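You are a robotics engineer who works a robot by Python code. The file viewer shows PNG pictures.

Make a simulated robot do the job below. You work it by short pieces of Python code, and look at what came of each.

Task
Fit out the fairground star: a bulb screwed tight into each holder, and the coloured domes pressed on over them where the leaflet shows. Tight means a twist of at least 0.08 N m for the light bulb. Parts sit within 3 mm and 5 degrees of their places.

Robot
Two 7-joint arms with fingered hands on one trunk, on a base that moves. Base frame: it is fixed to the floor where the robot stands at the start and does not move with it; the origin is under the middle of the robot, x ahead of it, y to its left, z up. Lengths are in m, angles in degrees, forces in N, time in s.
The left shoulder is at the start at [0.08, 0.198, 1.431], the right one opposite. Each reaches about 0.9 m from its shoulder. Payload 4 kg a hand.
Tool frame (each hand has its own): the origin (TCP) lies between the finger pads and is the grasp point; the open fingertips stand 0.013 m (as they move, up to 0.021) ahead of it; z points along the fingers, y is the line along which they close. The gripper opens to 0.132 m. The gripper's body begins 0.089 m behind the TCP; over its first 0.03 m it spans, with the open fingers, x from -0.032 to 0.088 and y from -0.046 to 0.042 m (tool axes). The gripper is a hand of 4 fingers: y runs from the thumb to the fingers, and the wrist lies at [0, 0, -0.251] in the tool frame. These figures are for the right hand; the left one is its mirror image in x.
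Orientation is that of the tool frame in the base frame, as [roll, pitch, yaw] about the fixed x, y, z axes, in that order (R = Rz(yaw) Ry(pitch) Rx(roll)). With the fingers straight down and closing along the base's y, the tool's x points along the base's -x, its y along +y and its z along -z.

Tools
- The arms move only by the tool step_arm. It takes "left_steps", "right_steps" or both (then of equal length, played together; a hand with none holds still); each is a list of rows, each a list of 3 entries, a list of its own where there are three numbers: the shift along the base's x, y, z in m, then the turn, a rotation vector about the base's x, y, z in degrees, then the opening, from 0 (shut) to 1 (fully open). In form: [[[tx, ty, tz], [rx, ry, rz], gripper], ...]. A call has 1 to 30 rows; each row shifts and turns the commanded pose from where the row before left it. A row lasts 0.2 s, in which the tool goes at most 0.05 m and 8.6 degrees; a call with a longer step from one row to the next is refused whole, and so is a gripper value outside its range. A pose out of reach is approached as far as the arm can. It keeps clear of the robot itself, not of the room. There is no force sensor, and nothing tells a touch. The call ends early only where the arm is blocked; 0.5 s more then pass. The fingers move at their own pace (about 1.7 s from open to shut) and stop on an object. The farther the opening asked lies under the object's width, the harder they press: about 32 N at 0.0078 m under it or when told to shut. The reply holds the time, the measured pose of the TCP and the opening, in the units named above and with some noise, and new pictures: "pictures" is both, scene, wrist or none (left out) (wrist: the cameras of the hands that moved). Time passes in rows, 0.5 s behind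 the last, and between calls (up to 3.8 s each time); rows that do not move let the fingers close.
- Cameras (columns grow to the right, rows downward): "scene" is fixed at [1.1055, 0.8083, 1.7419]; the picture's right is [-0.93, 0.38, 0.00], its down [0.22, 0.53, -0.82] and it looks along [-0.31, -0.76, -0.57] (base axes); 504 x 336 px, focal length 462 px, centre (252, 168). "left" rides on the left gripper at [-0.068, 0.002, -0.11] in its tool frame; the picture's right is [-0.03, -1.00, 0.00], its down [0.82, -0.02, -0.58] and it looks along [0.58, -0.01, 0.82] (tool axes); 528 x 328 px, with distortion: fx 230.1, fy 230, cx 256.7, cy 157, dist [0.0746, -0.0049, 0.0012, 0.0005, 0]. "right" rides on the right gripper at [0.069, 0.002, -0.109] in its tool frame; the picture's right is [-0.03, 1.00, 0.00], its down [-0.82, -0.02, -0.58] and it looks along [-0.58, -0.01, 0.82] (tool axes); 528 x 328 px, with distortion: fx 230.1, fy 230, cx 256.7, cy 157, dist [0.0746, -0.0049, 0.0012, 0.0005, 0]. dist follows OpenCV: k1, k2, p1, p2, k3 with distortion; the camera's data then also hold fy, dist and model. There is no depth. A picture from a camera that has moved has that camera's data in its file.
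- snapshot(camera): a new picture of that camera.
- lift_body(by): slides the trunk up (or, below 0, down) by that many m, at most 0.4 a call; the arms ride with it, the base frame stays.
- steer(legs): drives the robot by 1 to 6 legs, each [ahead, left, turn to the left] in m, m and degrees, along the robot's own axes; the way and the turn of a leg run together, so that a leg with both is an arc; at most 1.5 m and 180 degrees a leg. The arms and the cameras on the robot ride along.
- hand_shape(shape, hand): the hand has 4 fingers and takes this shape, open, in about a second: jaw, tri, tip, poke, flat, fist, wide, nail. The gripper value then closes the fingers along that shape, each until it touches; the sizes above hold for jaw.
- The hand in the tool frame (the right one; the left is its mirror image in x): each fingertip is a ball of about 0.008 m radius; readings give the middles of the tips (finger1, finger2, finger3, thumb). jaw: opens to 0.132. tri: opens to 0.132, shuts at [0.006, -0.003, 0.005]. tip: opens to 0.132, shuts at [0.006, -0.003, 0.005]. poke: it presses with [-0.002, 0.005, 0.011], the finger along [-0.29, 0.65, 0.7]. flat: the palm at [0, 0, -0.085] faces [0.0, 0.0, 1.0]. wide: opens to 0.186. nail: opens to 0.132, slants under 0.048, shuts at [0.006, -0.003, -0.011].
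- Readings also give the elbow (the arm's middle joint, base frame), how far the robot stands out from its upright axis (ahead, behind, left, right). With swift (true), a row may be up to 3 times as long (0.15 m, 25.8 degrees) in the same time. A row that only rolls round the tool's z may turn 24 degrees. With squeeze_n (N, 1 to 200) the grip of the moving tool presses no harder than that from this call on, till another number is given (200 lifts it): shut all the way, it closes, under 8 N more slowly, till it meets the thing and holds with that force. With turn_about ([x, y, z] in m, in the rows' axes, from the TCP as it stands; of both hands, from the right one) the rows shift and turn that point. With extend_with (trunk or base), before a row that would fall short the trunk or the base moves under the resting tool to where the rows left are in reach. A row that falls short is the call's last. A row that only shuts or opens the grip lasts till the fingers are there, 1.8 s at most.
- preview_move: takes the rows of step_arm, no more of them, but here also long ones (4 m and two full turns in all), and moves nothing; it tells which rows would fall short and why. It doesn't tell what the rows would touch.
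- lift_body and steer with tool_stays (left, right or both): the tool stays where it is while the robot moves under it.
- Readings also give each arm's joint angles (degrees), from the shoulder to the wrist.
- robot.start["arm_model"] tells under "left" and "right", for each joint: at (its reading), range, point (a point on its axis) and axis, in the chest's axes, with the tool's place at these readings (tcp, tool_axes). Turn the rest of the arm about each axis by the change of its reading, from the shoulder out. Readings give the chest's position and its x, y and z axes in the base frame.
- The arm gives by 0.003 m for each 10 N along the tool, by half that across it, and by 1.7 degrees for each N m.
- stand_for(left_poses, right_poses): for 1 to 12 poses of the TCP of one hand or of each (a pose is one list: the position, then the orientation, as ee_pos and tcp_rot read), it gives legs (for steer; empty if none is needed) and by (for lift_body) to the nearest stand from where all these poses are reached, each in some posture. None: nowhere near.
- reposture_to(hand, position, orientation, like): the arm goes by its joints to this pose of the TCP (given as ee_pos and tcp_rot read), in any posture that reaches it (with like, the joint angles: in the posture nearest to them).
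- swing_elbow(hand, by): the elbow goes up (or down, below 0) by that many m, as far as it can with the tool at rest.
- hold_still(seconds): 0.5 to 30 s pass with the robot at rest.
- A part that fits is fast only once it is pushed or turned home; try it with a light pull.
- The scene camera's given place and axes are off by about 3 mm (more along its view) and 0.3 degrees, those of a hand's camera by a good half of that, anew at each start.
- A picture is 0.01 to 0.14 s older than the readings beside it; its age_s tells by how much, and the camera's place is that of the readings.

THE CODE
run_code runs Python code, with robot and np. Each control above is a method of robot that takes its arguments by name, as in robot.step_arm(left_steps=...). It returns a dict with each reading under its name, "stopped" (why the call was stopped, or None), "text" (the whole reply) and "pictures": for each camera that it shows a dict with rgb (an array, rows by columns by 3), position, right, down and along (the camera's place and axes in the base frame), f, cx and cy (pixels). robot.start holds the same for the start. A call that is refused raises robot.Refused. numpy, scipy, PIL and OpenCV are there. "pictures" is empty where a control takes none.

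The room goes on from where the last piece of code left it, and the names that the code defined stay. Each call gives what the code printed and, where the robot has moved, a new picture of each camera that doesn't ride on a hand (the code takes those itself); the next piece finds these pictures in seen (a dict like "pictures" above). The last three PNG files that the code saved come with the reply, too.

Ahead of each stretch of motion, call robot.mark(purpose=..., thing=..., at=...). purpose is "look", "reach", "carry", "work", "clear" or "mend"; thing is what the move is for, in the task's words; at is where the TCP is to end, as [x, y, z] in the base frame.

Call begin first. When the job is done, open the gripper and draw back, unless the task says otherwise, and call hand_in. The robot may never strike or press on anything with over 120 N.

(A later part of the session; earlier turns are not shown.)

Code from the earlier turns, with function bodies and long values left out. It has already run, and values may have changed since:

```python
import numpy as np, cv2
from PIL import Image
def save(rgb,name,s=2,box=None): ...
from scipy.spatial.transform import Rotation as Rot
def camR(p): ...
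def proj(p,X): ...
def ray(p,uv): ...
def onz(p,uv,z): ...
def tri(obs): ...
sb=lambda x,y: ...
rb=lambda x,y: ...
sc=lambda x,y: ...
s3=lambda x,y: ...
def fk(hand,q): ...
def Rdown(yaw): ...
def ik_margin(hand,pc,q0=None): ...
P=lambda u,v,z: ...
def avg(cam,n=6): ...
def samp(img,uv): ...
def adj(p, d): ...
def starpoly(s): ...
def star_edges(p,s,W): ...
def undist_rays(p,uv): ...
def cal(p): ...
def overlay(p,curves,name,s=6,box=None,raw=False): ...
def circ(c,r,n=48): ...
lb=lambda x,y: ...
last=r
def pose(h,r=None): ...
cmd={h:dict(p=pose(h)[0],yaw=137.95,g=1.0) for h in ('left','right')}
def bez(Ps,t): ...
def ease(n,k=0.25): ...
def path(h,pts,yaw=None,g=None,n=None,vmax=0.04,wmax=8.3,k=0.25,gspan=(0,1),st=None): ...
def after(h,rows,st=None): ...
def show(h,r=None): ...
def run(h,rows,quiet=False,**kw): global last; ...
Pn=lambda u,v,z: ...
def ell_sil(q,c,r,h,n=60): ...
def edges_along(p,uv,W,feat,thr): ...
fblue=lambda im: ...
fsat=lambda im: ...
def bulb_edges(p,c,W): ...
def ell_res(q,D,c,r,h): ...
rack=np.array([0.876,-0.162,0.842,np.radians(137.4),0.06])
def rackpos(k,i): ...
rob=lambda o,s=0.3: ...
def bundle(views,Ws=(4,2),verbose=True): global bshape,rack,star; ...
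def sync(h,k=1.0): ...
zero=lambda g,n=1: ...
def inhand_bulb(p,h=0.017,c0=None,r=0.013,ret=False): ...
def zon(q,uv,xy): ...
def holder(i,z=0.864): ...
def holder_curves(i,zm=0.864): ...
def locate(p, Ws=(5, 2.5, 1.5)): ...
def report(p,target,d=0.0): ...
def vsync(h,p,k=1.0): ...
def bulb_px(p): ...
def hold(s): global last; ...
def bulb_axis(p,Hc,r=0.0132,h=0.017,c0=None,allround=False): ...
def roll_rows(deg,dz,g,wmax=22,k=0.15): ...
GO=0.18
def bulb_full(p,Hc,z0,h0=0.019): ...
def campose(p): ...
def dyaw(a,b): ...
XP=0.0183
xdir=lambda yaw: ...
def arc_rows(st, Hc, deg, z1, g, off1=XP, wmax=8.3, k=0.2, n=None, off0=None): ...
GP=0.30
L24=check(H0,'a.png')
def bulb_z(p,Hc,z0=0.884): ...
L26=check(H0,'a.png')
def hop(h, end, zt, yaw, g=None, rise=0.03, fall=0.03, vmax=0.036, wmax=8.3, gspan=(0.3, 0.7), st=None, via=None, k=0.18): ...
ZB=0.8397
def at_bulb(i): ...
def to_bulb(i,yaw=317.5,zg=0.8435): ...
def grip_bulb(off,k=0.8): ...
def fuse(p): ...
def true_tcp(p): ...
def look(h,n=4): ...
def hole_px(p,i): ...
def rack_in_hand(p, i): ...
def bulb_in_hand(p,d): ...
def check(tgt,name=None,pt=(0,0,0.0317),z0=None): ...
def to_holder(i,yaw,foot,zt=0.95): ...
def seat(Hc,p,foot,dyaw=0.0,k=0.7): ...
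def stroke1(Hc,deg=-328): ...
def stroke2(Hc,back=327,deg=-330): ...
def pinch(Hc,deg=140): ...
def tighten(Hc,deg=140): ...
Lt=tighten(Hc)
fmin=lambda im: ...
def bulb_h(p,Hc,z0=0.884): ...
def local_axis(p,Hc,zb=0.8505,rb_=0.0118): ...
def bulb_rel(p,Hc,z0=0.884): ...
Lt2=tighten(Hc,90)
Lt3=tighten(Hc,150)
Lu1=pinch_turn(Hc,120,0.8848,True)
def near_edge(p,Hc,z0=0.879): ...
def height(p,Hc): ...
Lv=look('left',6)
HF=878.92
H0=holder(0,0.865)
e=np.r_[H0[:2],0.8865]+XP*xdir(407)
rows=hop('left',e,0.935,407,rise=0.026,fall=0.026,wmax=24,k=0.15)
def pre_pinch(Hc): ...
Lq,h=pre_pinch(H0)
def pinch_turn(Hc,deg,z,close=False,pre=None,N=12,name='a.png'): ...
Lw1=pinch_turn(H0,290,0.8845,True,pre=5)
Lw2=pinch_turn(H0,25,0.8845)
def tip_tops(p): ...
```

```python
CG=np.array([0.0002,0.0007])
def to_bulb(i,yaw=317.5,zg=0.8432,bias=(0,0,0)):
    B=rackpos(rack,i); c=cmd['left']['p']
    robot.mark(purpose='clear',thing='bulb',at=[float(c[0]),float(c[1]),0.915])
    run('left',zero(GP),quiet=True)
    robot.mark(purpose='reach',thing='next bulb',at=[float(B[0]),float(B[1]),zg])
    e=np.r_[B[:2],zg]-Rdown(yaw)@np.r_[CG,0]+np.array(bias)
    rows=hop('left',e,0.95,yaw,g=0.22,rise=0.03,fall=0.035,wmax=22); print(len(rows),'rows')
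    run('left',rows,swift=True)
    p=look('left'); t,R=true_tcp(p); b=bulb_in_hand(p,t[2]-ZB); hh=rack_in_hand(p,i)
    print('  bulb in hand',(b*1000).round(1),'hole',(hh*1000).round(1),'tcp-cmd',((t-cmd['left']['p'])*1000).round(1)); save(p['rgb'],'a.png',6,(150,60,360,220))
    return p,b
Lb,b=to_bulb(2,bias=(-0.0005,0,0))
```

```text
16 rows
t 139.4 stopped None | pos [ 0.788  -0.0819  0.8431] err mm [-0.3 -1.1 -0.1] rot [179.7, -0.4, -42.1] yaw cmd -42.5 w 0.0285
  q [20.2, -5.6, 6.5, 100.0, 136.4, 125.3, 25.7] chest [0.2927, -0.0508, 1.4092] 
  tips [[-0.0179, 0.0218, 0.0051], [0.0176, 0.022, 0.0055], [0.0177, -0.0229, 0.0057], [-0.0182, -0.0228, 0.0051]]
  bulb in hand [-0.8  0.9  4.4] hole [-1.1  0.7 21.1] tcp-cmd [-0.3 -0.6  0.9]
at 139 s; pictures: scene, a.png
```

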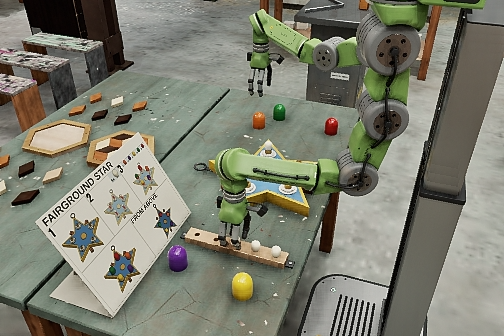

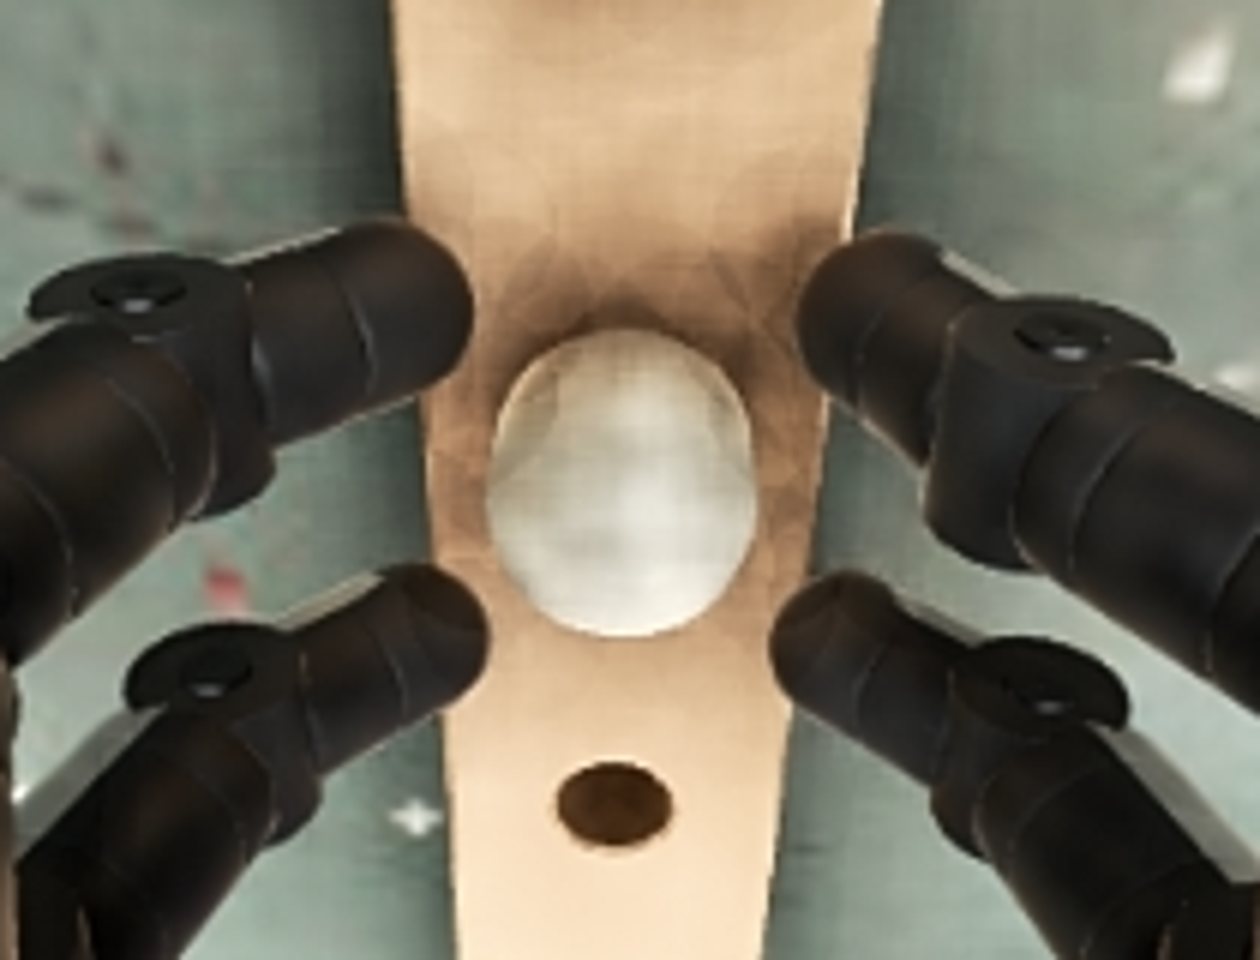

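```python
def grip_bulb(i,b):
    e=b[:2]-CG; rows=[]
    if np.linalg.norm(e)>0.0014:
        d=Rdown(cmd['left']['yaw'])@np.r_[0.7*e,0]; rows=[[list(map(float,d)),[0.,0.,0.],0.16]]
    run('left',rows+zero(0.0,2),squeeze_n=15,quiet=True)
    p=look('left'); hh=rack_in_hand(p,i); g=bulb_in_hand(p,0.0036); print('  gripped: globe',(g*1000).round(1),'hole',(hh*1000).round(1),'px',bulb_px(p),last['left_fingertips'])
    return 0.75*(hh[:2]+[0.0003,0.0002])+0.25*CG
def to_holder(i,yaw,foot,zt=0.95):
    Hc=holder(i,0.865); e=np.r_[Hc[:2],0.901]-Rdown(yaw)@np.r_[foot,0]
    robot.mark(purpose='carry',thing='bulb',at=[float(Hc[0]),float(Hc[1]),0.893])
    rows=hop('left',e,zt,yaw,rise=0.03,fall=0.012,vmax=0.036,k=0.2); pv=robot.preview_move(left_steps=rows)['text']; print(len(rows),'rows',pv.split('\n')[0])
    assert pv.startswith('every row')
    run('left',rows)
    return Hc,check(Hc,'a.png',np.r_[foot,0.032])
foot=grip_bulb(2,b); print(foot)
Hc,Lh=to_holder(3,376,foot)
```

```text
gripped: globe [-1.4 -0.5  3.6] hole [-1.1  0.7 21.5] px 166.0 [[-0.0181, 0.0053, 0.0051], [0.0181, 0.004, 0.005], [0.0182, -0.0063, 0.0051], [-0.0189, -0.006, 0.0047]]
[-0.0005  0.0008]
18 rows every row is in reach
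t 145.5 stopped None | pos [ 0.461  -0.3317  0.902 ] err mm [-0.8 -0.7  1. ] rot [179.9, -0.5, 16.3] yaw cmd 16.0 w 0.0003
  q [-51.5, 0.9, 11.6, 95.2, 127.3, 137.6, 147.3] chest [0.2911, -0.0527, 1.4204] 
  tips [[-0.0181, 0.0053, 0.0051], [0.0181, 0.004, 0.005], [0.0182, -0.0063, 0.0051], [-0.0189, -0.006, 0.0047]]
  vis tcp [ 0.4615 -0.3318  0.9022] [179.98  -0.48  16.22] pt-target mm [-0.  -0.7  5.2] vis-cmd [-0.3 -0.8  1.2] (117, 0.09) px 166.0
at 145 s; pictures: scene, a.png
```

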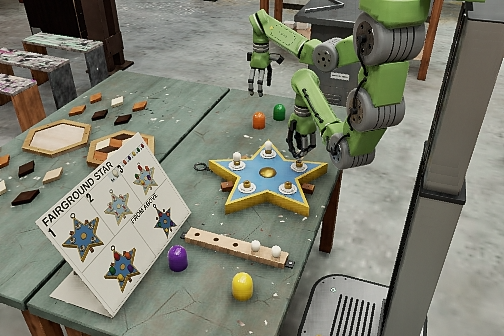

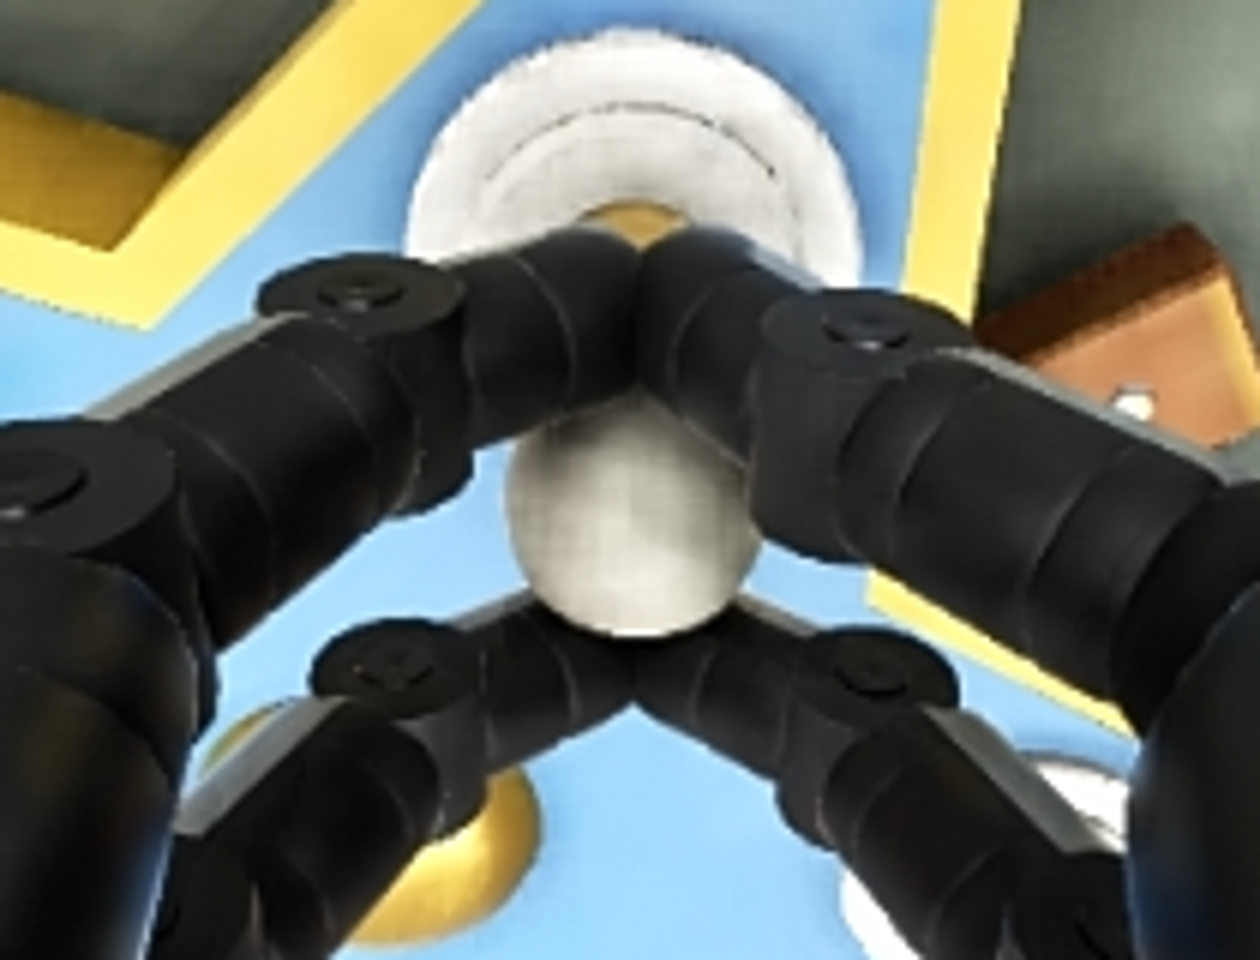

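```python
def seat(Hc,p,foot,k=0.7):
    vsync('left',p,k); c=cmd['left']; dy=164.0-last['left_joint angles'][6]; dz=float(np.clip((168.2-bulb_px(p))*0.0006,-0.001,0.0015))
    w=[0.5,0.35,0.15,0,0] ; ys=c['yaw']+dy*np.cumsum(w); assert abs(dy)*0.5<8.5
    pts=[foot,foot,foot,(foot+[0.0001,0.0003])/2,np.array([0.0001,0.0003])]
    X=[c['p']]+[np.r_[Hc[:2],z+dz]-Rdown(y)@np.r_[f,0] for z,y,f in zip([0.8990,0.8965,0.8945,0.8932,0.8922],ys,pts)]
    run('left',[[list(map(float,X[j+1]-X[j])),[0.,0.,float(dy*w[j])],0.0] for j in range(5)])
    return check(Hc,'a.png',z0=0.8894)
Ls=seat(Hc,Lh,foot)
```

```text
t 146.7 stopped None | pos [ 0.4615 -0.3325  0.894 ] err mm [ 0.2 -0.8  0.5] rot [180.0, -0.5, 32.9] yaw cmd 32.7 w 0.0003
  q [-51.5, 1.9, 9.1, 95.5, 128.9, 135.5, 165.5] chest [0.2913, -0.0527, 1.4205] 
  tips [[-0.0181, 0.0053, 0.0051], [0.0181, 0.004, 0.005], [0.0182, -0.0063, 0.0051], [-0.0187, -0.0048, 0.004]]
  vis tcp [ 0.4617 -0.3322  0.8945] [179.87  -0.38  32.83] pt-target mm [ 0.4 -0.2 -2.2] vis-cmd [ 0.4 -0.4  1. ] (119, 0.08) px 166.4
     bulb: side -0.2 mm, z 0.8895, r 13.19, n 35
at 147 s; pictures: scene, a.png
```

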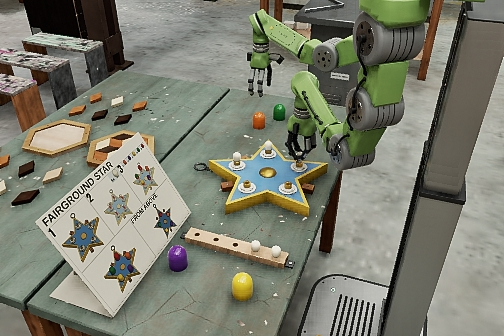

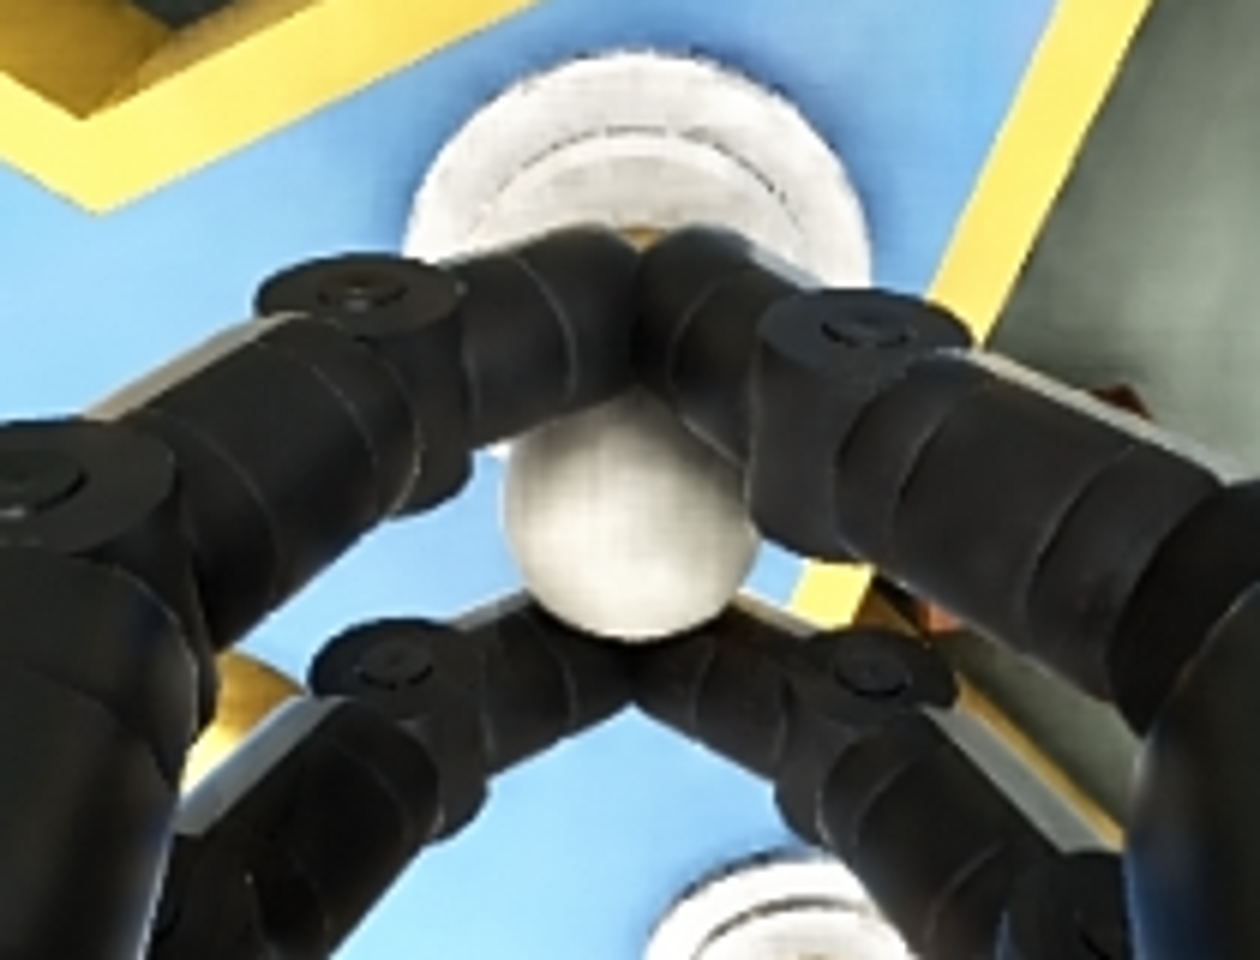

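```python
def cage_strokes(Hc):
    robot.mark(purpose='work',thing='bulb',at=[float(Hc[0]),float(Hc[1]),0.884])
    tot=0
    for s,(z0,z1,ez) in enumerate([(None,0.8894,887.0),(0.8900,0.8875,884.55),(0.8875,0.8850,882.1)]):
        if s:
            back=min(332,165-last['left_joint angles'][6]-1)
            r=run('left',zero(GO)+roll_rows(back,z0-cmd['left']['p'][2],GO,wmax=23.8,k=0.08),quiet=True); assert not r['stopped']
        deg=min(332,last['left_joint angles'][6]+166)
        r=run('left',(zero(0.0) if s else [])+roll_rows(-deg,z1-cmd['left']['p'][2],0.0,wmax=23.5,k=0.08),squeeze_n=15,quiet=True); assert not r['stopped']
        tot+=deg; p=look('left'); locate(p); h=bulb_h(p,Hc,ez/1000)
        print('stroke',s+1,'deg',round(deg),'total',round(tot),'h',float(h[0]),'side',float(h[1]),'expected',round(889.45-tot*2.7/360,2),'q7',last['left_joint angles'][6],'vis-cmd',((true_tcp(p)[0]-cmd['left']['p'])*1000).round(1),'t',last['t'])
        if abs(h[0]-(889.45-tot*2.7/360))>0.9: print('unexpected'); save(p['rgb'],'a.png',6,(150,60,360,220)); return None
    return tot,h[0]
res=cage_strokes(Hc)
```

```text
stroke 1 deg 332 total 332 h 886.99 side -0.0 expected 886.96 q7 -158.9 vis-cmd [0.5 0.  0.6] t 150.4
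stroke 2 deg 324 total 656 h 884.52 side -0.0 expected 884.53 q7 -159.8 vis-cmd [ 0.5  0.1 -1.1] t 159.4
stroke 3 deg 324 total 980 h 882.06 side -0.0 expected 882.1 q7 -160.1 vis-cmd [ 0.5  0.5 -1.2] t 168.1
at 168 s; pictures: scene
```

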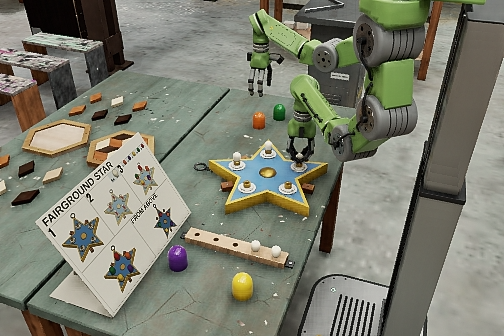

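```python
def to_pinch(Hc,back=250):
    st=dict(cmd['left'],g=GP)
    run('left',zero(GP)+arc_rows(st,Hc,back,0.8858,GP,off0=0.0,wmax=23,k=0.12),swift=True,quiet=True)
    p,h=pre_pinch(Hc); vsync('left',p,0.6); return p,h
Lq,h=to_pinch(Hc)
Lx=pinch_turn(Hc,205,0.8845,True,pre=0); print(tip_tops(Lx))
```

```text
height (880.21, 881.96, 878.46) left deg 172 axis in hand [-18.6   0.6   4.9] vis-cmd [ 0.7  0.3 -0.8]
  turned 205 height (879.89, 881.66, 878.12) yaw lag 0.50 axis in hand [-11.8  -1.    5. ] vis-cmd [ 2.4 -6.1  0.4] q7 -115.3 tips [-0.0178, 0.0148, 0.0033] [-0.021, -0.0161, 0.0057]
(array([97.66, 94.01]), np.float64(-3.65))
at 177 s; pictures: scene, a.png
```

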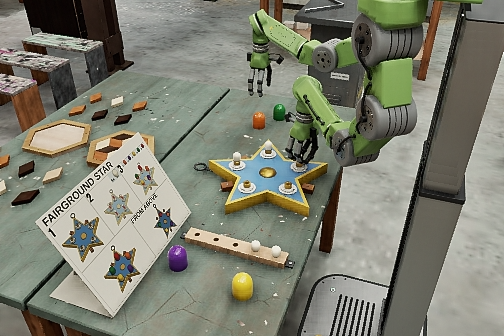

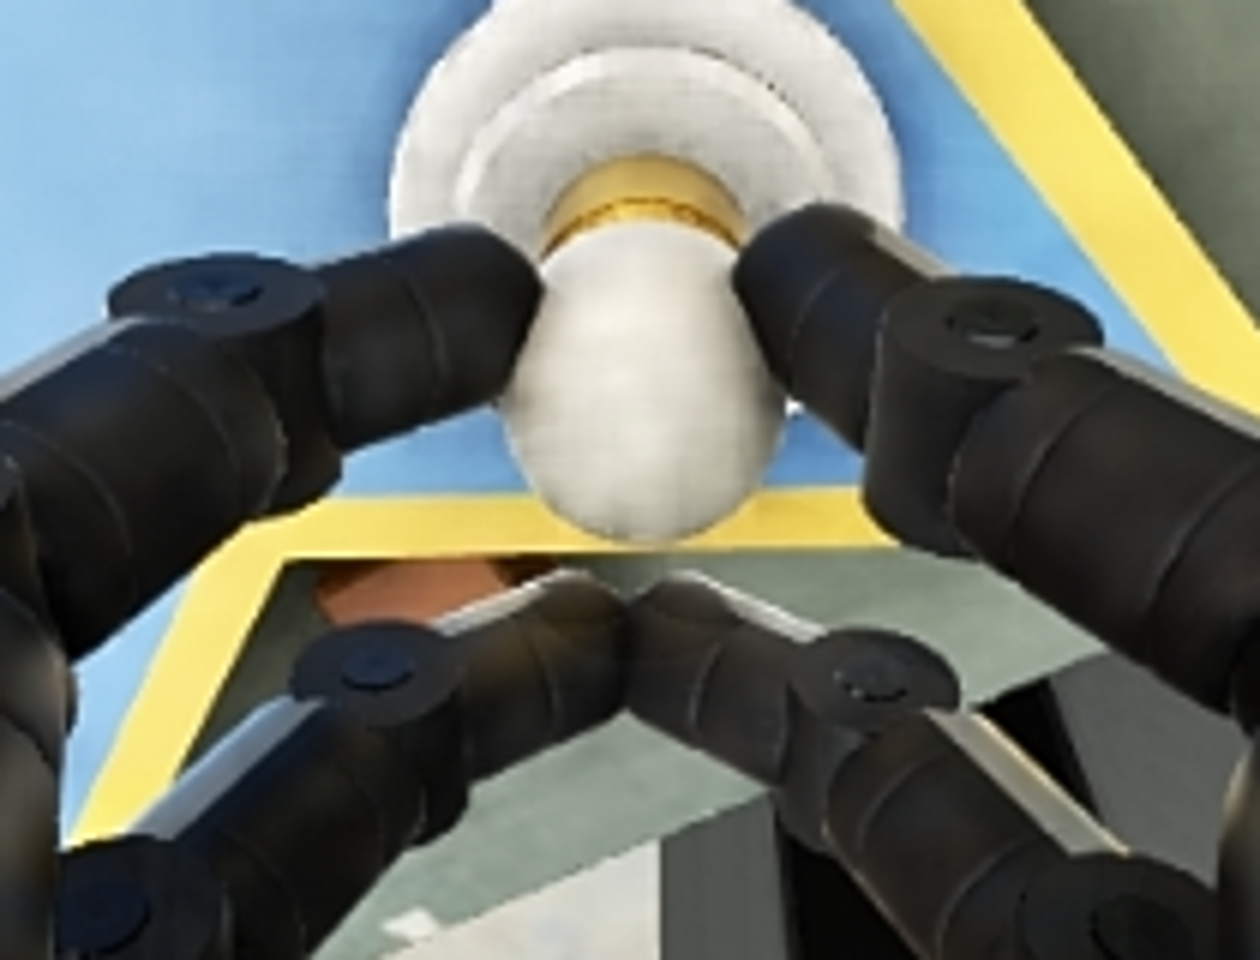

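```python
def let_go(p,Hc):
    d=true_tcp(p)[0]-cmd['left']['p']; d[2]=0; rows=[]
    robot.mark(purpose='clear',thing='bulb',at=[float(Hc[0]),float(Hc[1]),0.915])
    if np.linalg.norm(d)>0.003: rows=[[list(map(float,0.85*d)),[0.,0.,0.],0.0]]
    run('left',rows+zero(GP),quiet=True)
    q=look('left',6); locate(q); t,R=true_tcp(q); a=R.T@(np.r_[Hc[:2],0.88]-t); h=height(q,Hc)
    print('  free height',h,'-> %.2f'%(h[0]-(a[0]+0.018)*44),'axis in hand',(a*1000).round(1)); return q
def to_bulb(i,yaw=317.5,zg=0.8428,bias=(0,0,0)):
    B=rackpos(rack,i)
    robot.mark(purpose='reach',thing='next bulb',at=[float(B[0]),float(B[1]),zg])
    e=np.r_[B[:2],zg]-Rdown(yaw)@np.r_[CG,0]+np.array(bias)
    rows=hop('left',e,0.95,yaw,g=0.22,rise=0.03,fall=0.035,wmax=22); pv=robot.preview_move(left_steps=rows)['text']; print(len(rows),'rows',pv.split('\n')[0])
    assert pv.startswith('every row')
    run('left',rows,swift=True)
    p=look('left'); t,R=true_tcp(p); b=bulb_in_hand(p,t[2]-ZB); hh=rack_in_hand(p,i)
    print('  bulb in hand',(b*1000).round(1),'hole',(hh*1000).round(1),'tcp-cmd',((t-cmd['left']['p'])*1000).round(1)); save(p['rgb'],'a.png',6,(150,60,360,220))
    return p,b
Lf=let_go(Lx,Hc)
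Lb,b=to_bulb(3,bias=(-0.0009,0.0004,0))
```

```text
free height (879.88, 881.64, 878.13) -> 879.64 axis in hand [-12.6  -0.5   4. ]
18 rows every row is in reach
t 183.0 stopped None | pos [ 0.7452 -0.0391  0.8414] err mm [ 1.2  0.7 -1.4] rot [179.8, -0.1, -42.3] yaw cmd -42.5 w 0.0282
  q [24.6, -16.8, 9.9, 105.3, 138.4, 121.7, 23.2] chest [0.2913, -0.0502, 1.4166] 
  tips [[-0.0168, 0.0224, 0.0058], [0.0179, 0.023, 0.0046], [0.0181, -0.023, 0.0055], [-0.0177, -0.023, 0.0051]]
  bulb in hand [-0.2  1.4  1.4] hole [-0.4  1.2 18.2] tcp-cmd [ 0.4  0.7 -1.7]
at 183 s; pictures: scene, a.png
```

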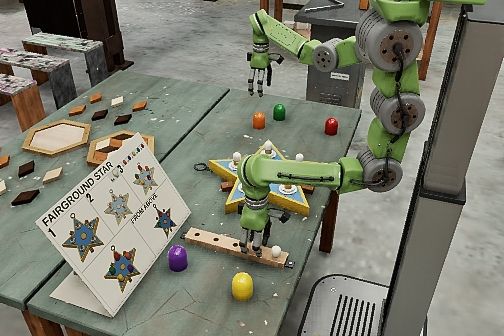

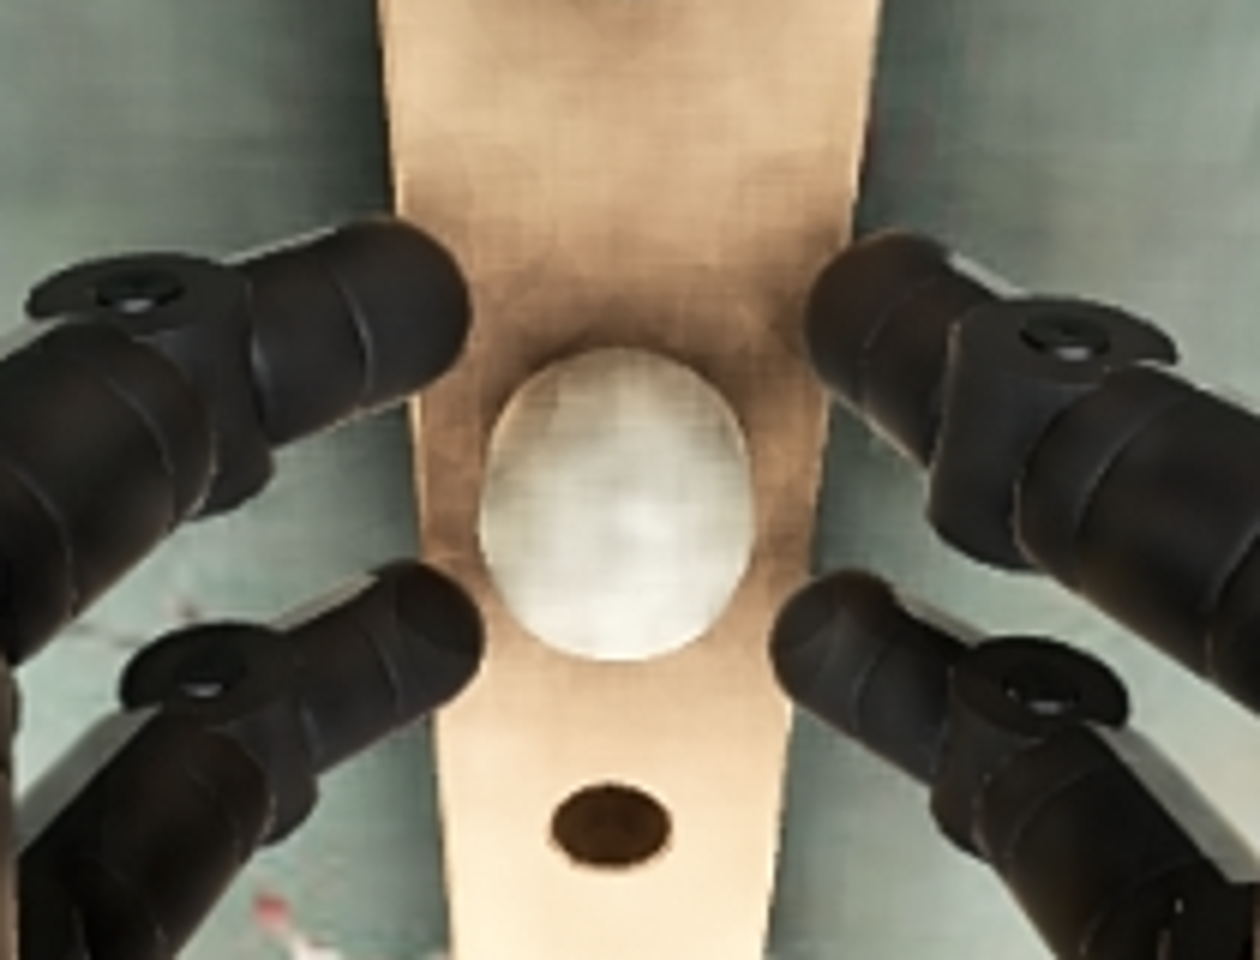

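```python
def ov_bulb(p,Hc,zf=0.8807,zn=0.8772):
    A,d=local_axis(p,Hc); q=cal(p); c=proj(q,np.r_[A[:2],0.88])[0]
    t,R=true_tcp(p); print((R.T@(np.r_[Hc[:2],0.88]-t)*1000).round(1),d)
    return overlay(p,[ell_sil(q,np.r_[A[:2],zf],0.0132,0.017,90)],None,8,(int(c[0])-35,int(c[1])-50,int(c[0])+35,int(c[1])+40))
Image.fromarray(np.hstack([ov_bulb(Lf,holder(3,0.865)),ov_bulb(Lv,holder(4,0.865)),ov_bulb(Lw2,holder(0,0.865))])).save('a.png')
print([bulb_h(Lf,local_axis(Lf,holder(3,0.865))[0],z) for z in (0.879,0.8807,0.882)])
```

```text
[-12.6  -0.5   4. ] 0.4350593589062257
[-8.5 -1.7  6.5] 0.5859641648467625
[-17.2  -0.3   5.7] 0.4571158782621399
[(np.float64(881.17), np.float64(-1.3), 40), (np.float64(881.54), np.float64(0.1), 32), (np.float64(881.59), np.float64(0.1), 34)]
at 183 s; pictures: a.png
```

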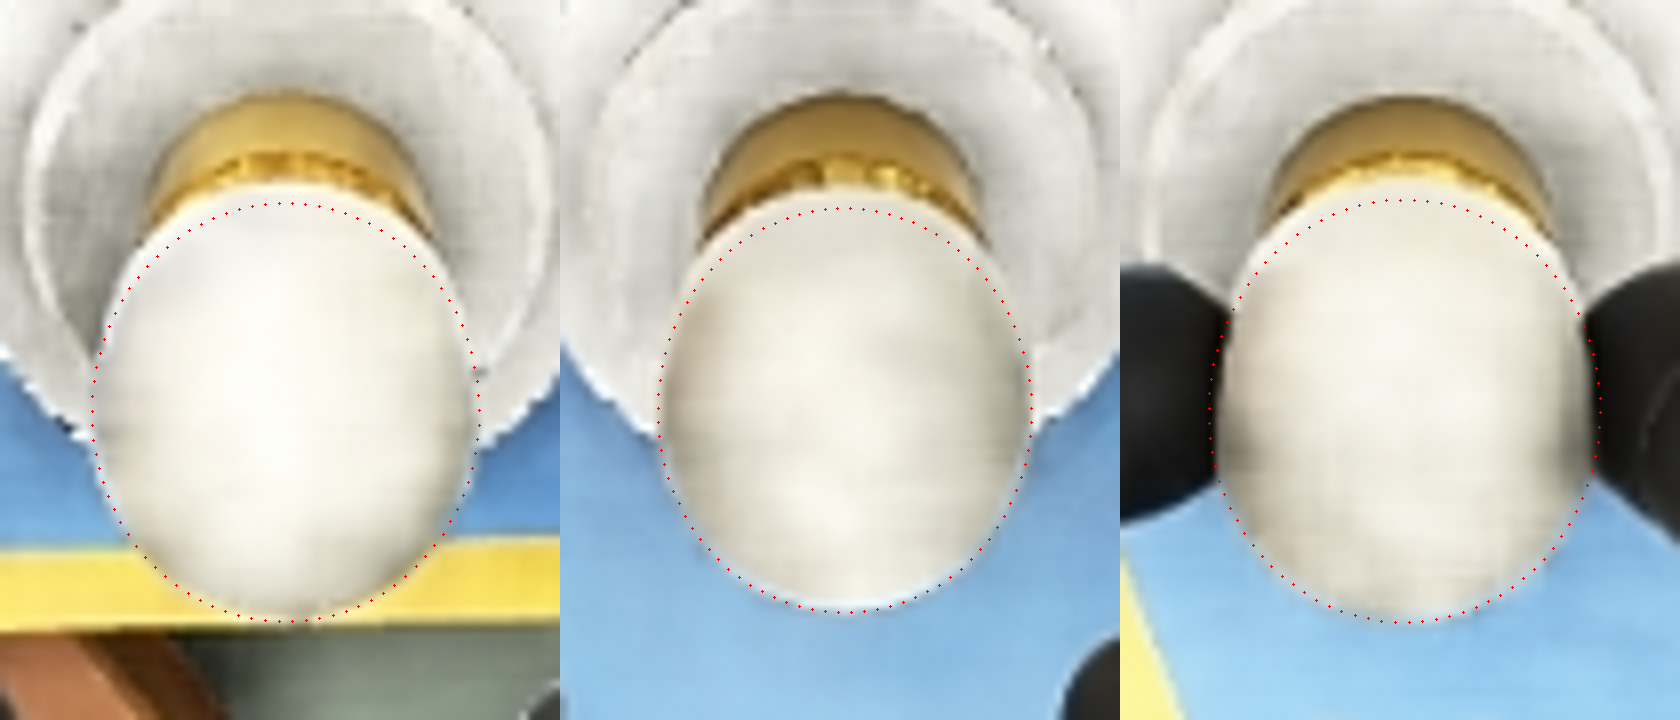

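```python
foot=grip_bulb(3,b); print(foot)
Hc,Lh=to_holder(1,410,foot)
```

```text
gripped: globe [ 1.  -0.   3.6] hole [-0.7  1.2 18.4] px 169.0 [[-0.0177, 0.0062, 0.0058], [0.0183, 0.0042, 0.0053], [0.0175, -0.0064, 0.0053], [-0.0194, -0.0054, 0.006]]
[-0.0003  0.0012]
18 rows every row is in reach
t 188.8 stopped None | pos [ 0.6707 -0.2892  0.8991] err mm [ 1.  -0.1 -1.9] rot [179.9, -0.2, 50.3] yaw cmd 50.0 w 0.0001
  q [-18.8, 8.4, -1.8, 100.8, 128.0, 137.0, 149.4] chest [0.2918, -0.0517, 1.4248] 
  tips [[-0.0177, 0.0062, 0.0058], [0.0183, 0.0042, 0.0053], [0.0175, -0.0064, 0.0053], [-0.0183, -0.0046, 0.0052]]
  vis tcp [ 0.6697 -0.2895  0.8997] [179.97  -0.21  50.39] pt-target mm [ 0.2 -0.3  2.7] vis-cmd [ 0.1 -0.4 -1.3] (60, 0.09) px 169.23
at 189 s; pictures: scene, a.png
```

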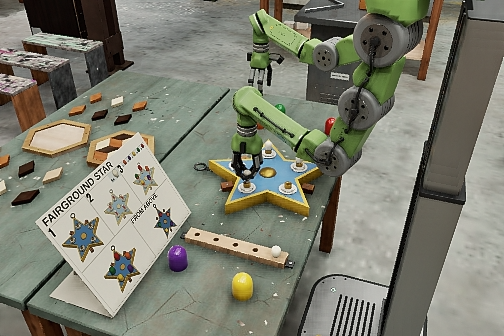

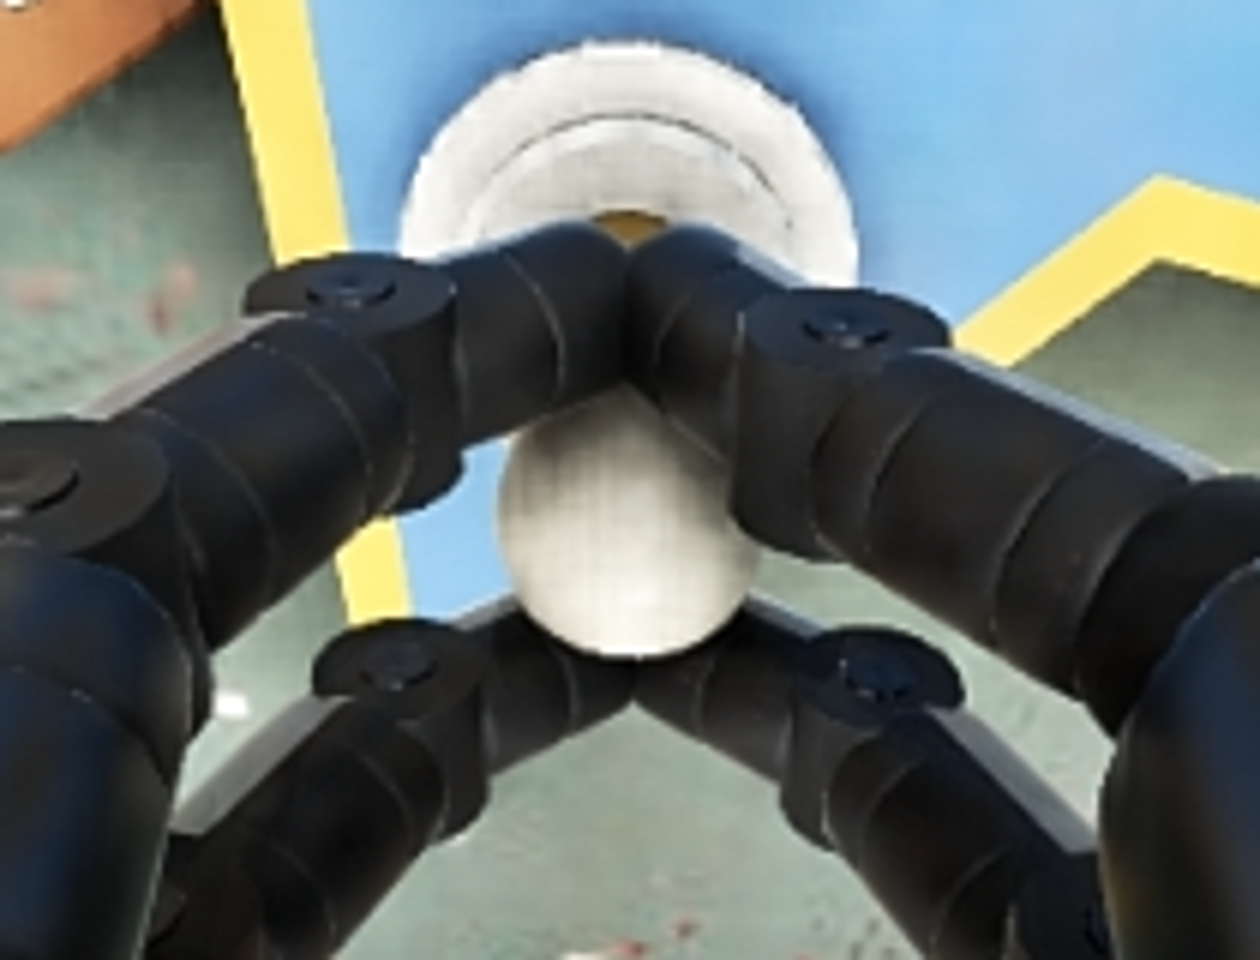

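```python
Ls=seat(Hc,Lh,foot); hs=bulb_h(Ls,Hc,0.8894); print(hs)
if abs(hs[0]-889.45)<0.8 and abs(hs[1])<0.7: res=cage_strokes(Hc)
```

```text
t 190.1 stopped None | pos [ 0.6699 -0.2907  0.8923] err mm [-0.2 -0.7  0.7] rot [-179.8, -0.4, 64.6] yaw cmd 64.6 w 0.0001
  q [-18.8, 9.0, -2.9, 99.8, 129.5, 134.8, 165.2] chest [0.292, -0.052, 1.4248] 
  tips [[-0.0177, 0.0062, 0.0058], [0.0183, 0.0042, 0.0053], [0.0175, -0.0064, 0.0053], [-0.0192, -0.0039, 0.0057]]
  vis tcp [ 0.6704 -0.2902  0.8914] [-179.85   -0.43   64.65] pt-target mm [ 0.   0.1 -5.3] vis-cmd [ 0.3 -0.2 -0.2] (59, 0.1) px 170.0
     bulb: side -0.1 mm, z 0.8892, r 13.40, n 39
(np.float64(889.3), np.float64(-0.0), 43)
stroke 1 deg 331 total 331 h 886.82 side 0.1 expected 886.97 q7 -162.0 vis-cmd [ 0.2 -0.   0.2] t 193.7
stroke 2 deg 326 total 658 h 884.45 side 0.0 expected 884.52 q7 -162.3 vis-cmd [ 0.2  0.1 -0.7] t 202.7
stroke 3 deg 326 total 984 h 881.83 side -0.1 expected 882.07 q7 -161.6 vis-cmd [ 0.3  0.2 -1.3] t 211.7
at 212 s; pictures: scene, a.png
```

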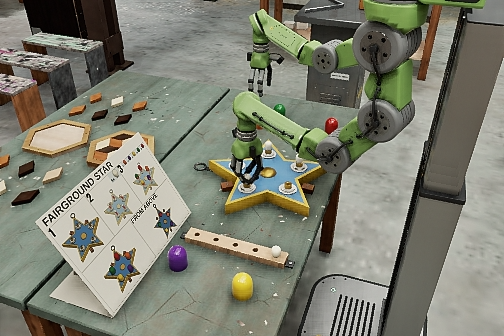

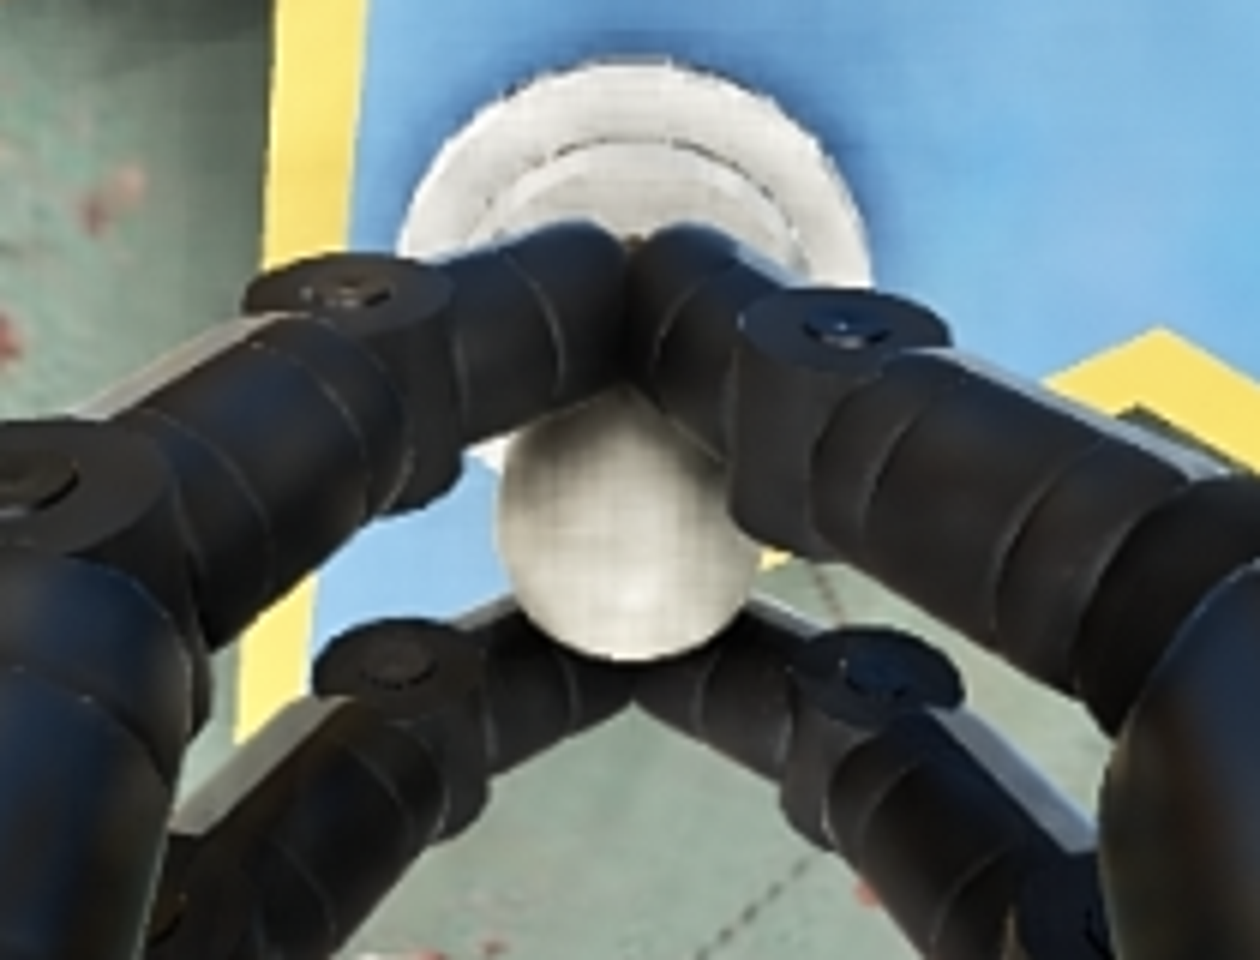

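```python
def finish(Hc,tot):
    Lq,h=to_pinch(Hc,225)
    first=float(np.clip(0.5*((1152-tot)+(h-HF)/2.7*360),130,200))+4
    p=pinch_turn(Hc,round(first),0.8846,True,pre=0); done=round(first)
    while True:
        t,R=true_tcp(p); lag=(Rot.from_matrix(R).as_euler('xyz',degrees=True)[2]-cmd['left']['yaw']+180)%360-180; dt=tip_tops(p)[1]; drag=(R.T@(np.r_[Hc[:2],0.88]-t))[0]+XP
        print('   total',round(tot+done),'lag %.2f tips %.2f drag %.1f'%(lag,dt,drag*1000))
        if (dt<0.1 and abs(drag)>0.0008) or abs(drag)>0.003 or done>=222: return p
        p=pinch_turn(Hc,16,0.8846); done+=16
Lx=finish(Hc,res[0])
```

```text
height (880.17, 881.8, 878.54) left deg 167 axis in hand [-18.    0.4   4.6] vis-cmd [ 0.2  0.7 -1.2]
  turned 172 height (878.75, 880.62, 876.88) yaw lag 0.32 axis in hand [-14.7  -0.6   4.6] vis-cmd [ 3.3 -1.6 -0.1] q7 -108.3 tips [-0.0176, 0.0171, 0.0043] [-0.0197, -0.018, 0.0057]
   total 1156 lag 0.32 tips -2.69 drag 3.6
at 220 s; pictures: scene, a.png
```

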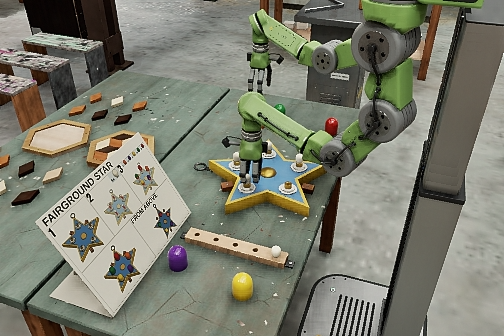

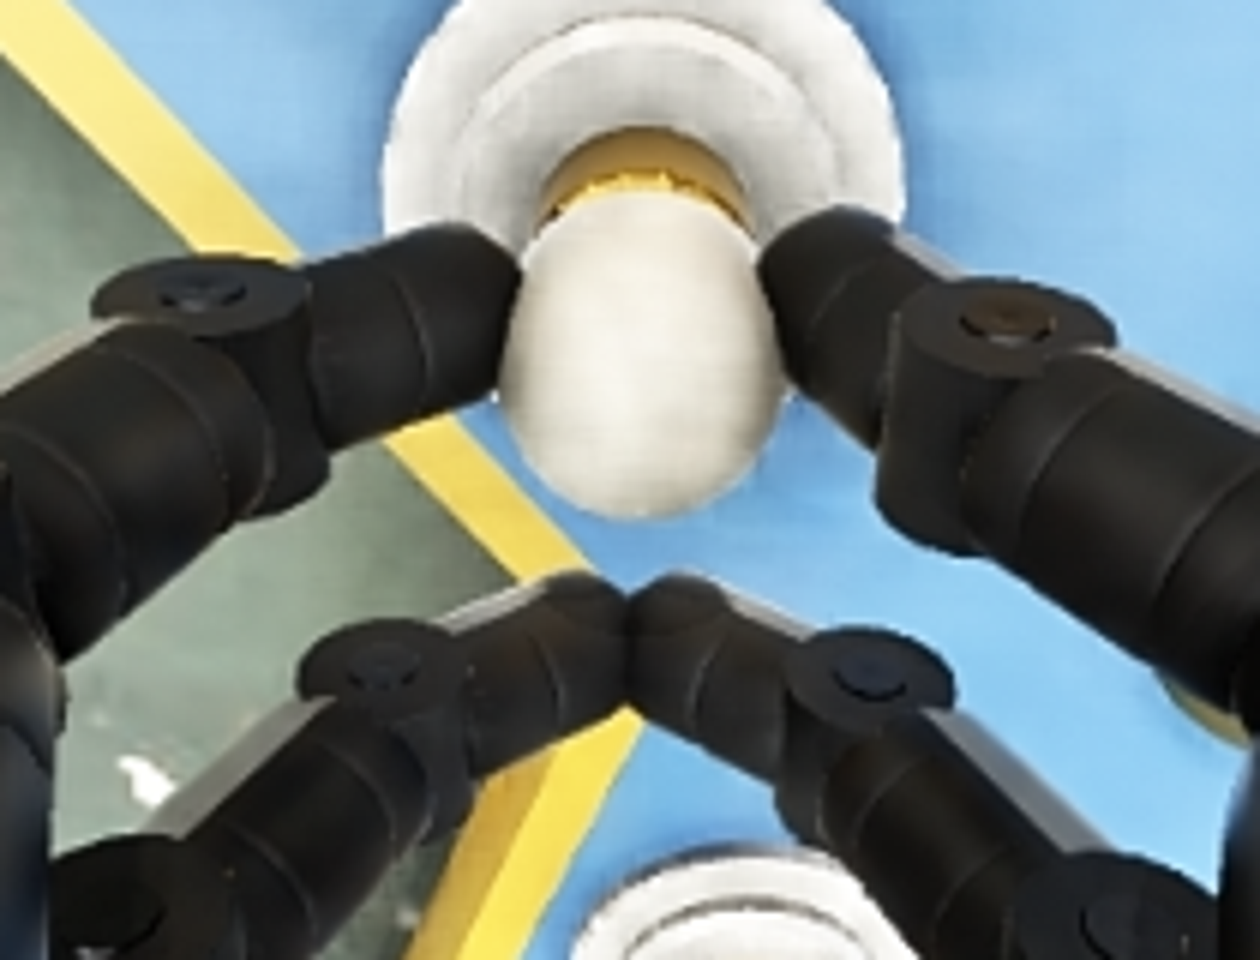

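```python
Lf=let_go(Lx,Hc)
def to_bulb(i,yaw=317.5,zg=0.8432,bias=(0,0,0),zt=0.93):
    B=rackpos(rack,i)
    robot.mark(purpose='reach',thing='next bulb',at=[float(B[0]),float(B[1]),zg])
    e=np.r_[B[:2],zg]-Rdown(yaw)@np.r_[CG,0]+np.array(bias)
    rows=hop('left',e,zt,yaw,g=0.22,rise=0.032,fall=0.035,wmax=22); pv=robot.preview_move(left_steps=rows)['text']; print(len(rows),'rows',pv.split('\n')[0])
    assert pv.startswith('every row'),pv
    run('left',rows,swift=True)
    p=look('left'); t,R=true_tcp(p); b=bulb_in_hand(p,t[2]-ZB); hh=rack_in_hand(p,i)
    print('  bulb in hand',(b*1000).round(1),'hole',(hh*1000).round(1),'tcp-cmd',((t-cmd['left']['p'])*1000).round(1)); save(p['rgb'],'a.png',6,(150,60,360,220))
    return p,b
Lb,b=to_bulb(4,yaw=330,bias=(-0.0009,0.0,0.0006))
```

```text
free height (878.25, 880.86, 875.65) -> 878.14 axis in hand [-15.5  -0.3   5.1]
13 rows every row is in reach
t 225.1 stopped None | pos [ 0.6979 -0.0002  0.8449] err mm [-2.  -0.5  1.1] rot [-179.8, -0.1, -29.9] yaw cmd -30.0 w 0.0292
  q [30.4, -24.1, 6.2, 116.7, 137.8, 122.2, 29.6] chest [0.2924, -0.051, 1.4094] 
  tips [[-0.018, 0.0222, 0.0049], [0.0181, 0.024, 0.0049], [0.0187, -0.0226, 0.0056], [-0.0194, -0.0222, 0.0053]]
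  bulb in hand [-0.1 -0.6  5.4] hole [ 0.  -0.6 22.1] tcp-cmd [-1.8 -0.6  1.3]
at 225 s; pictures: scene, a.png
```

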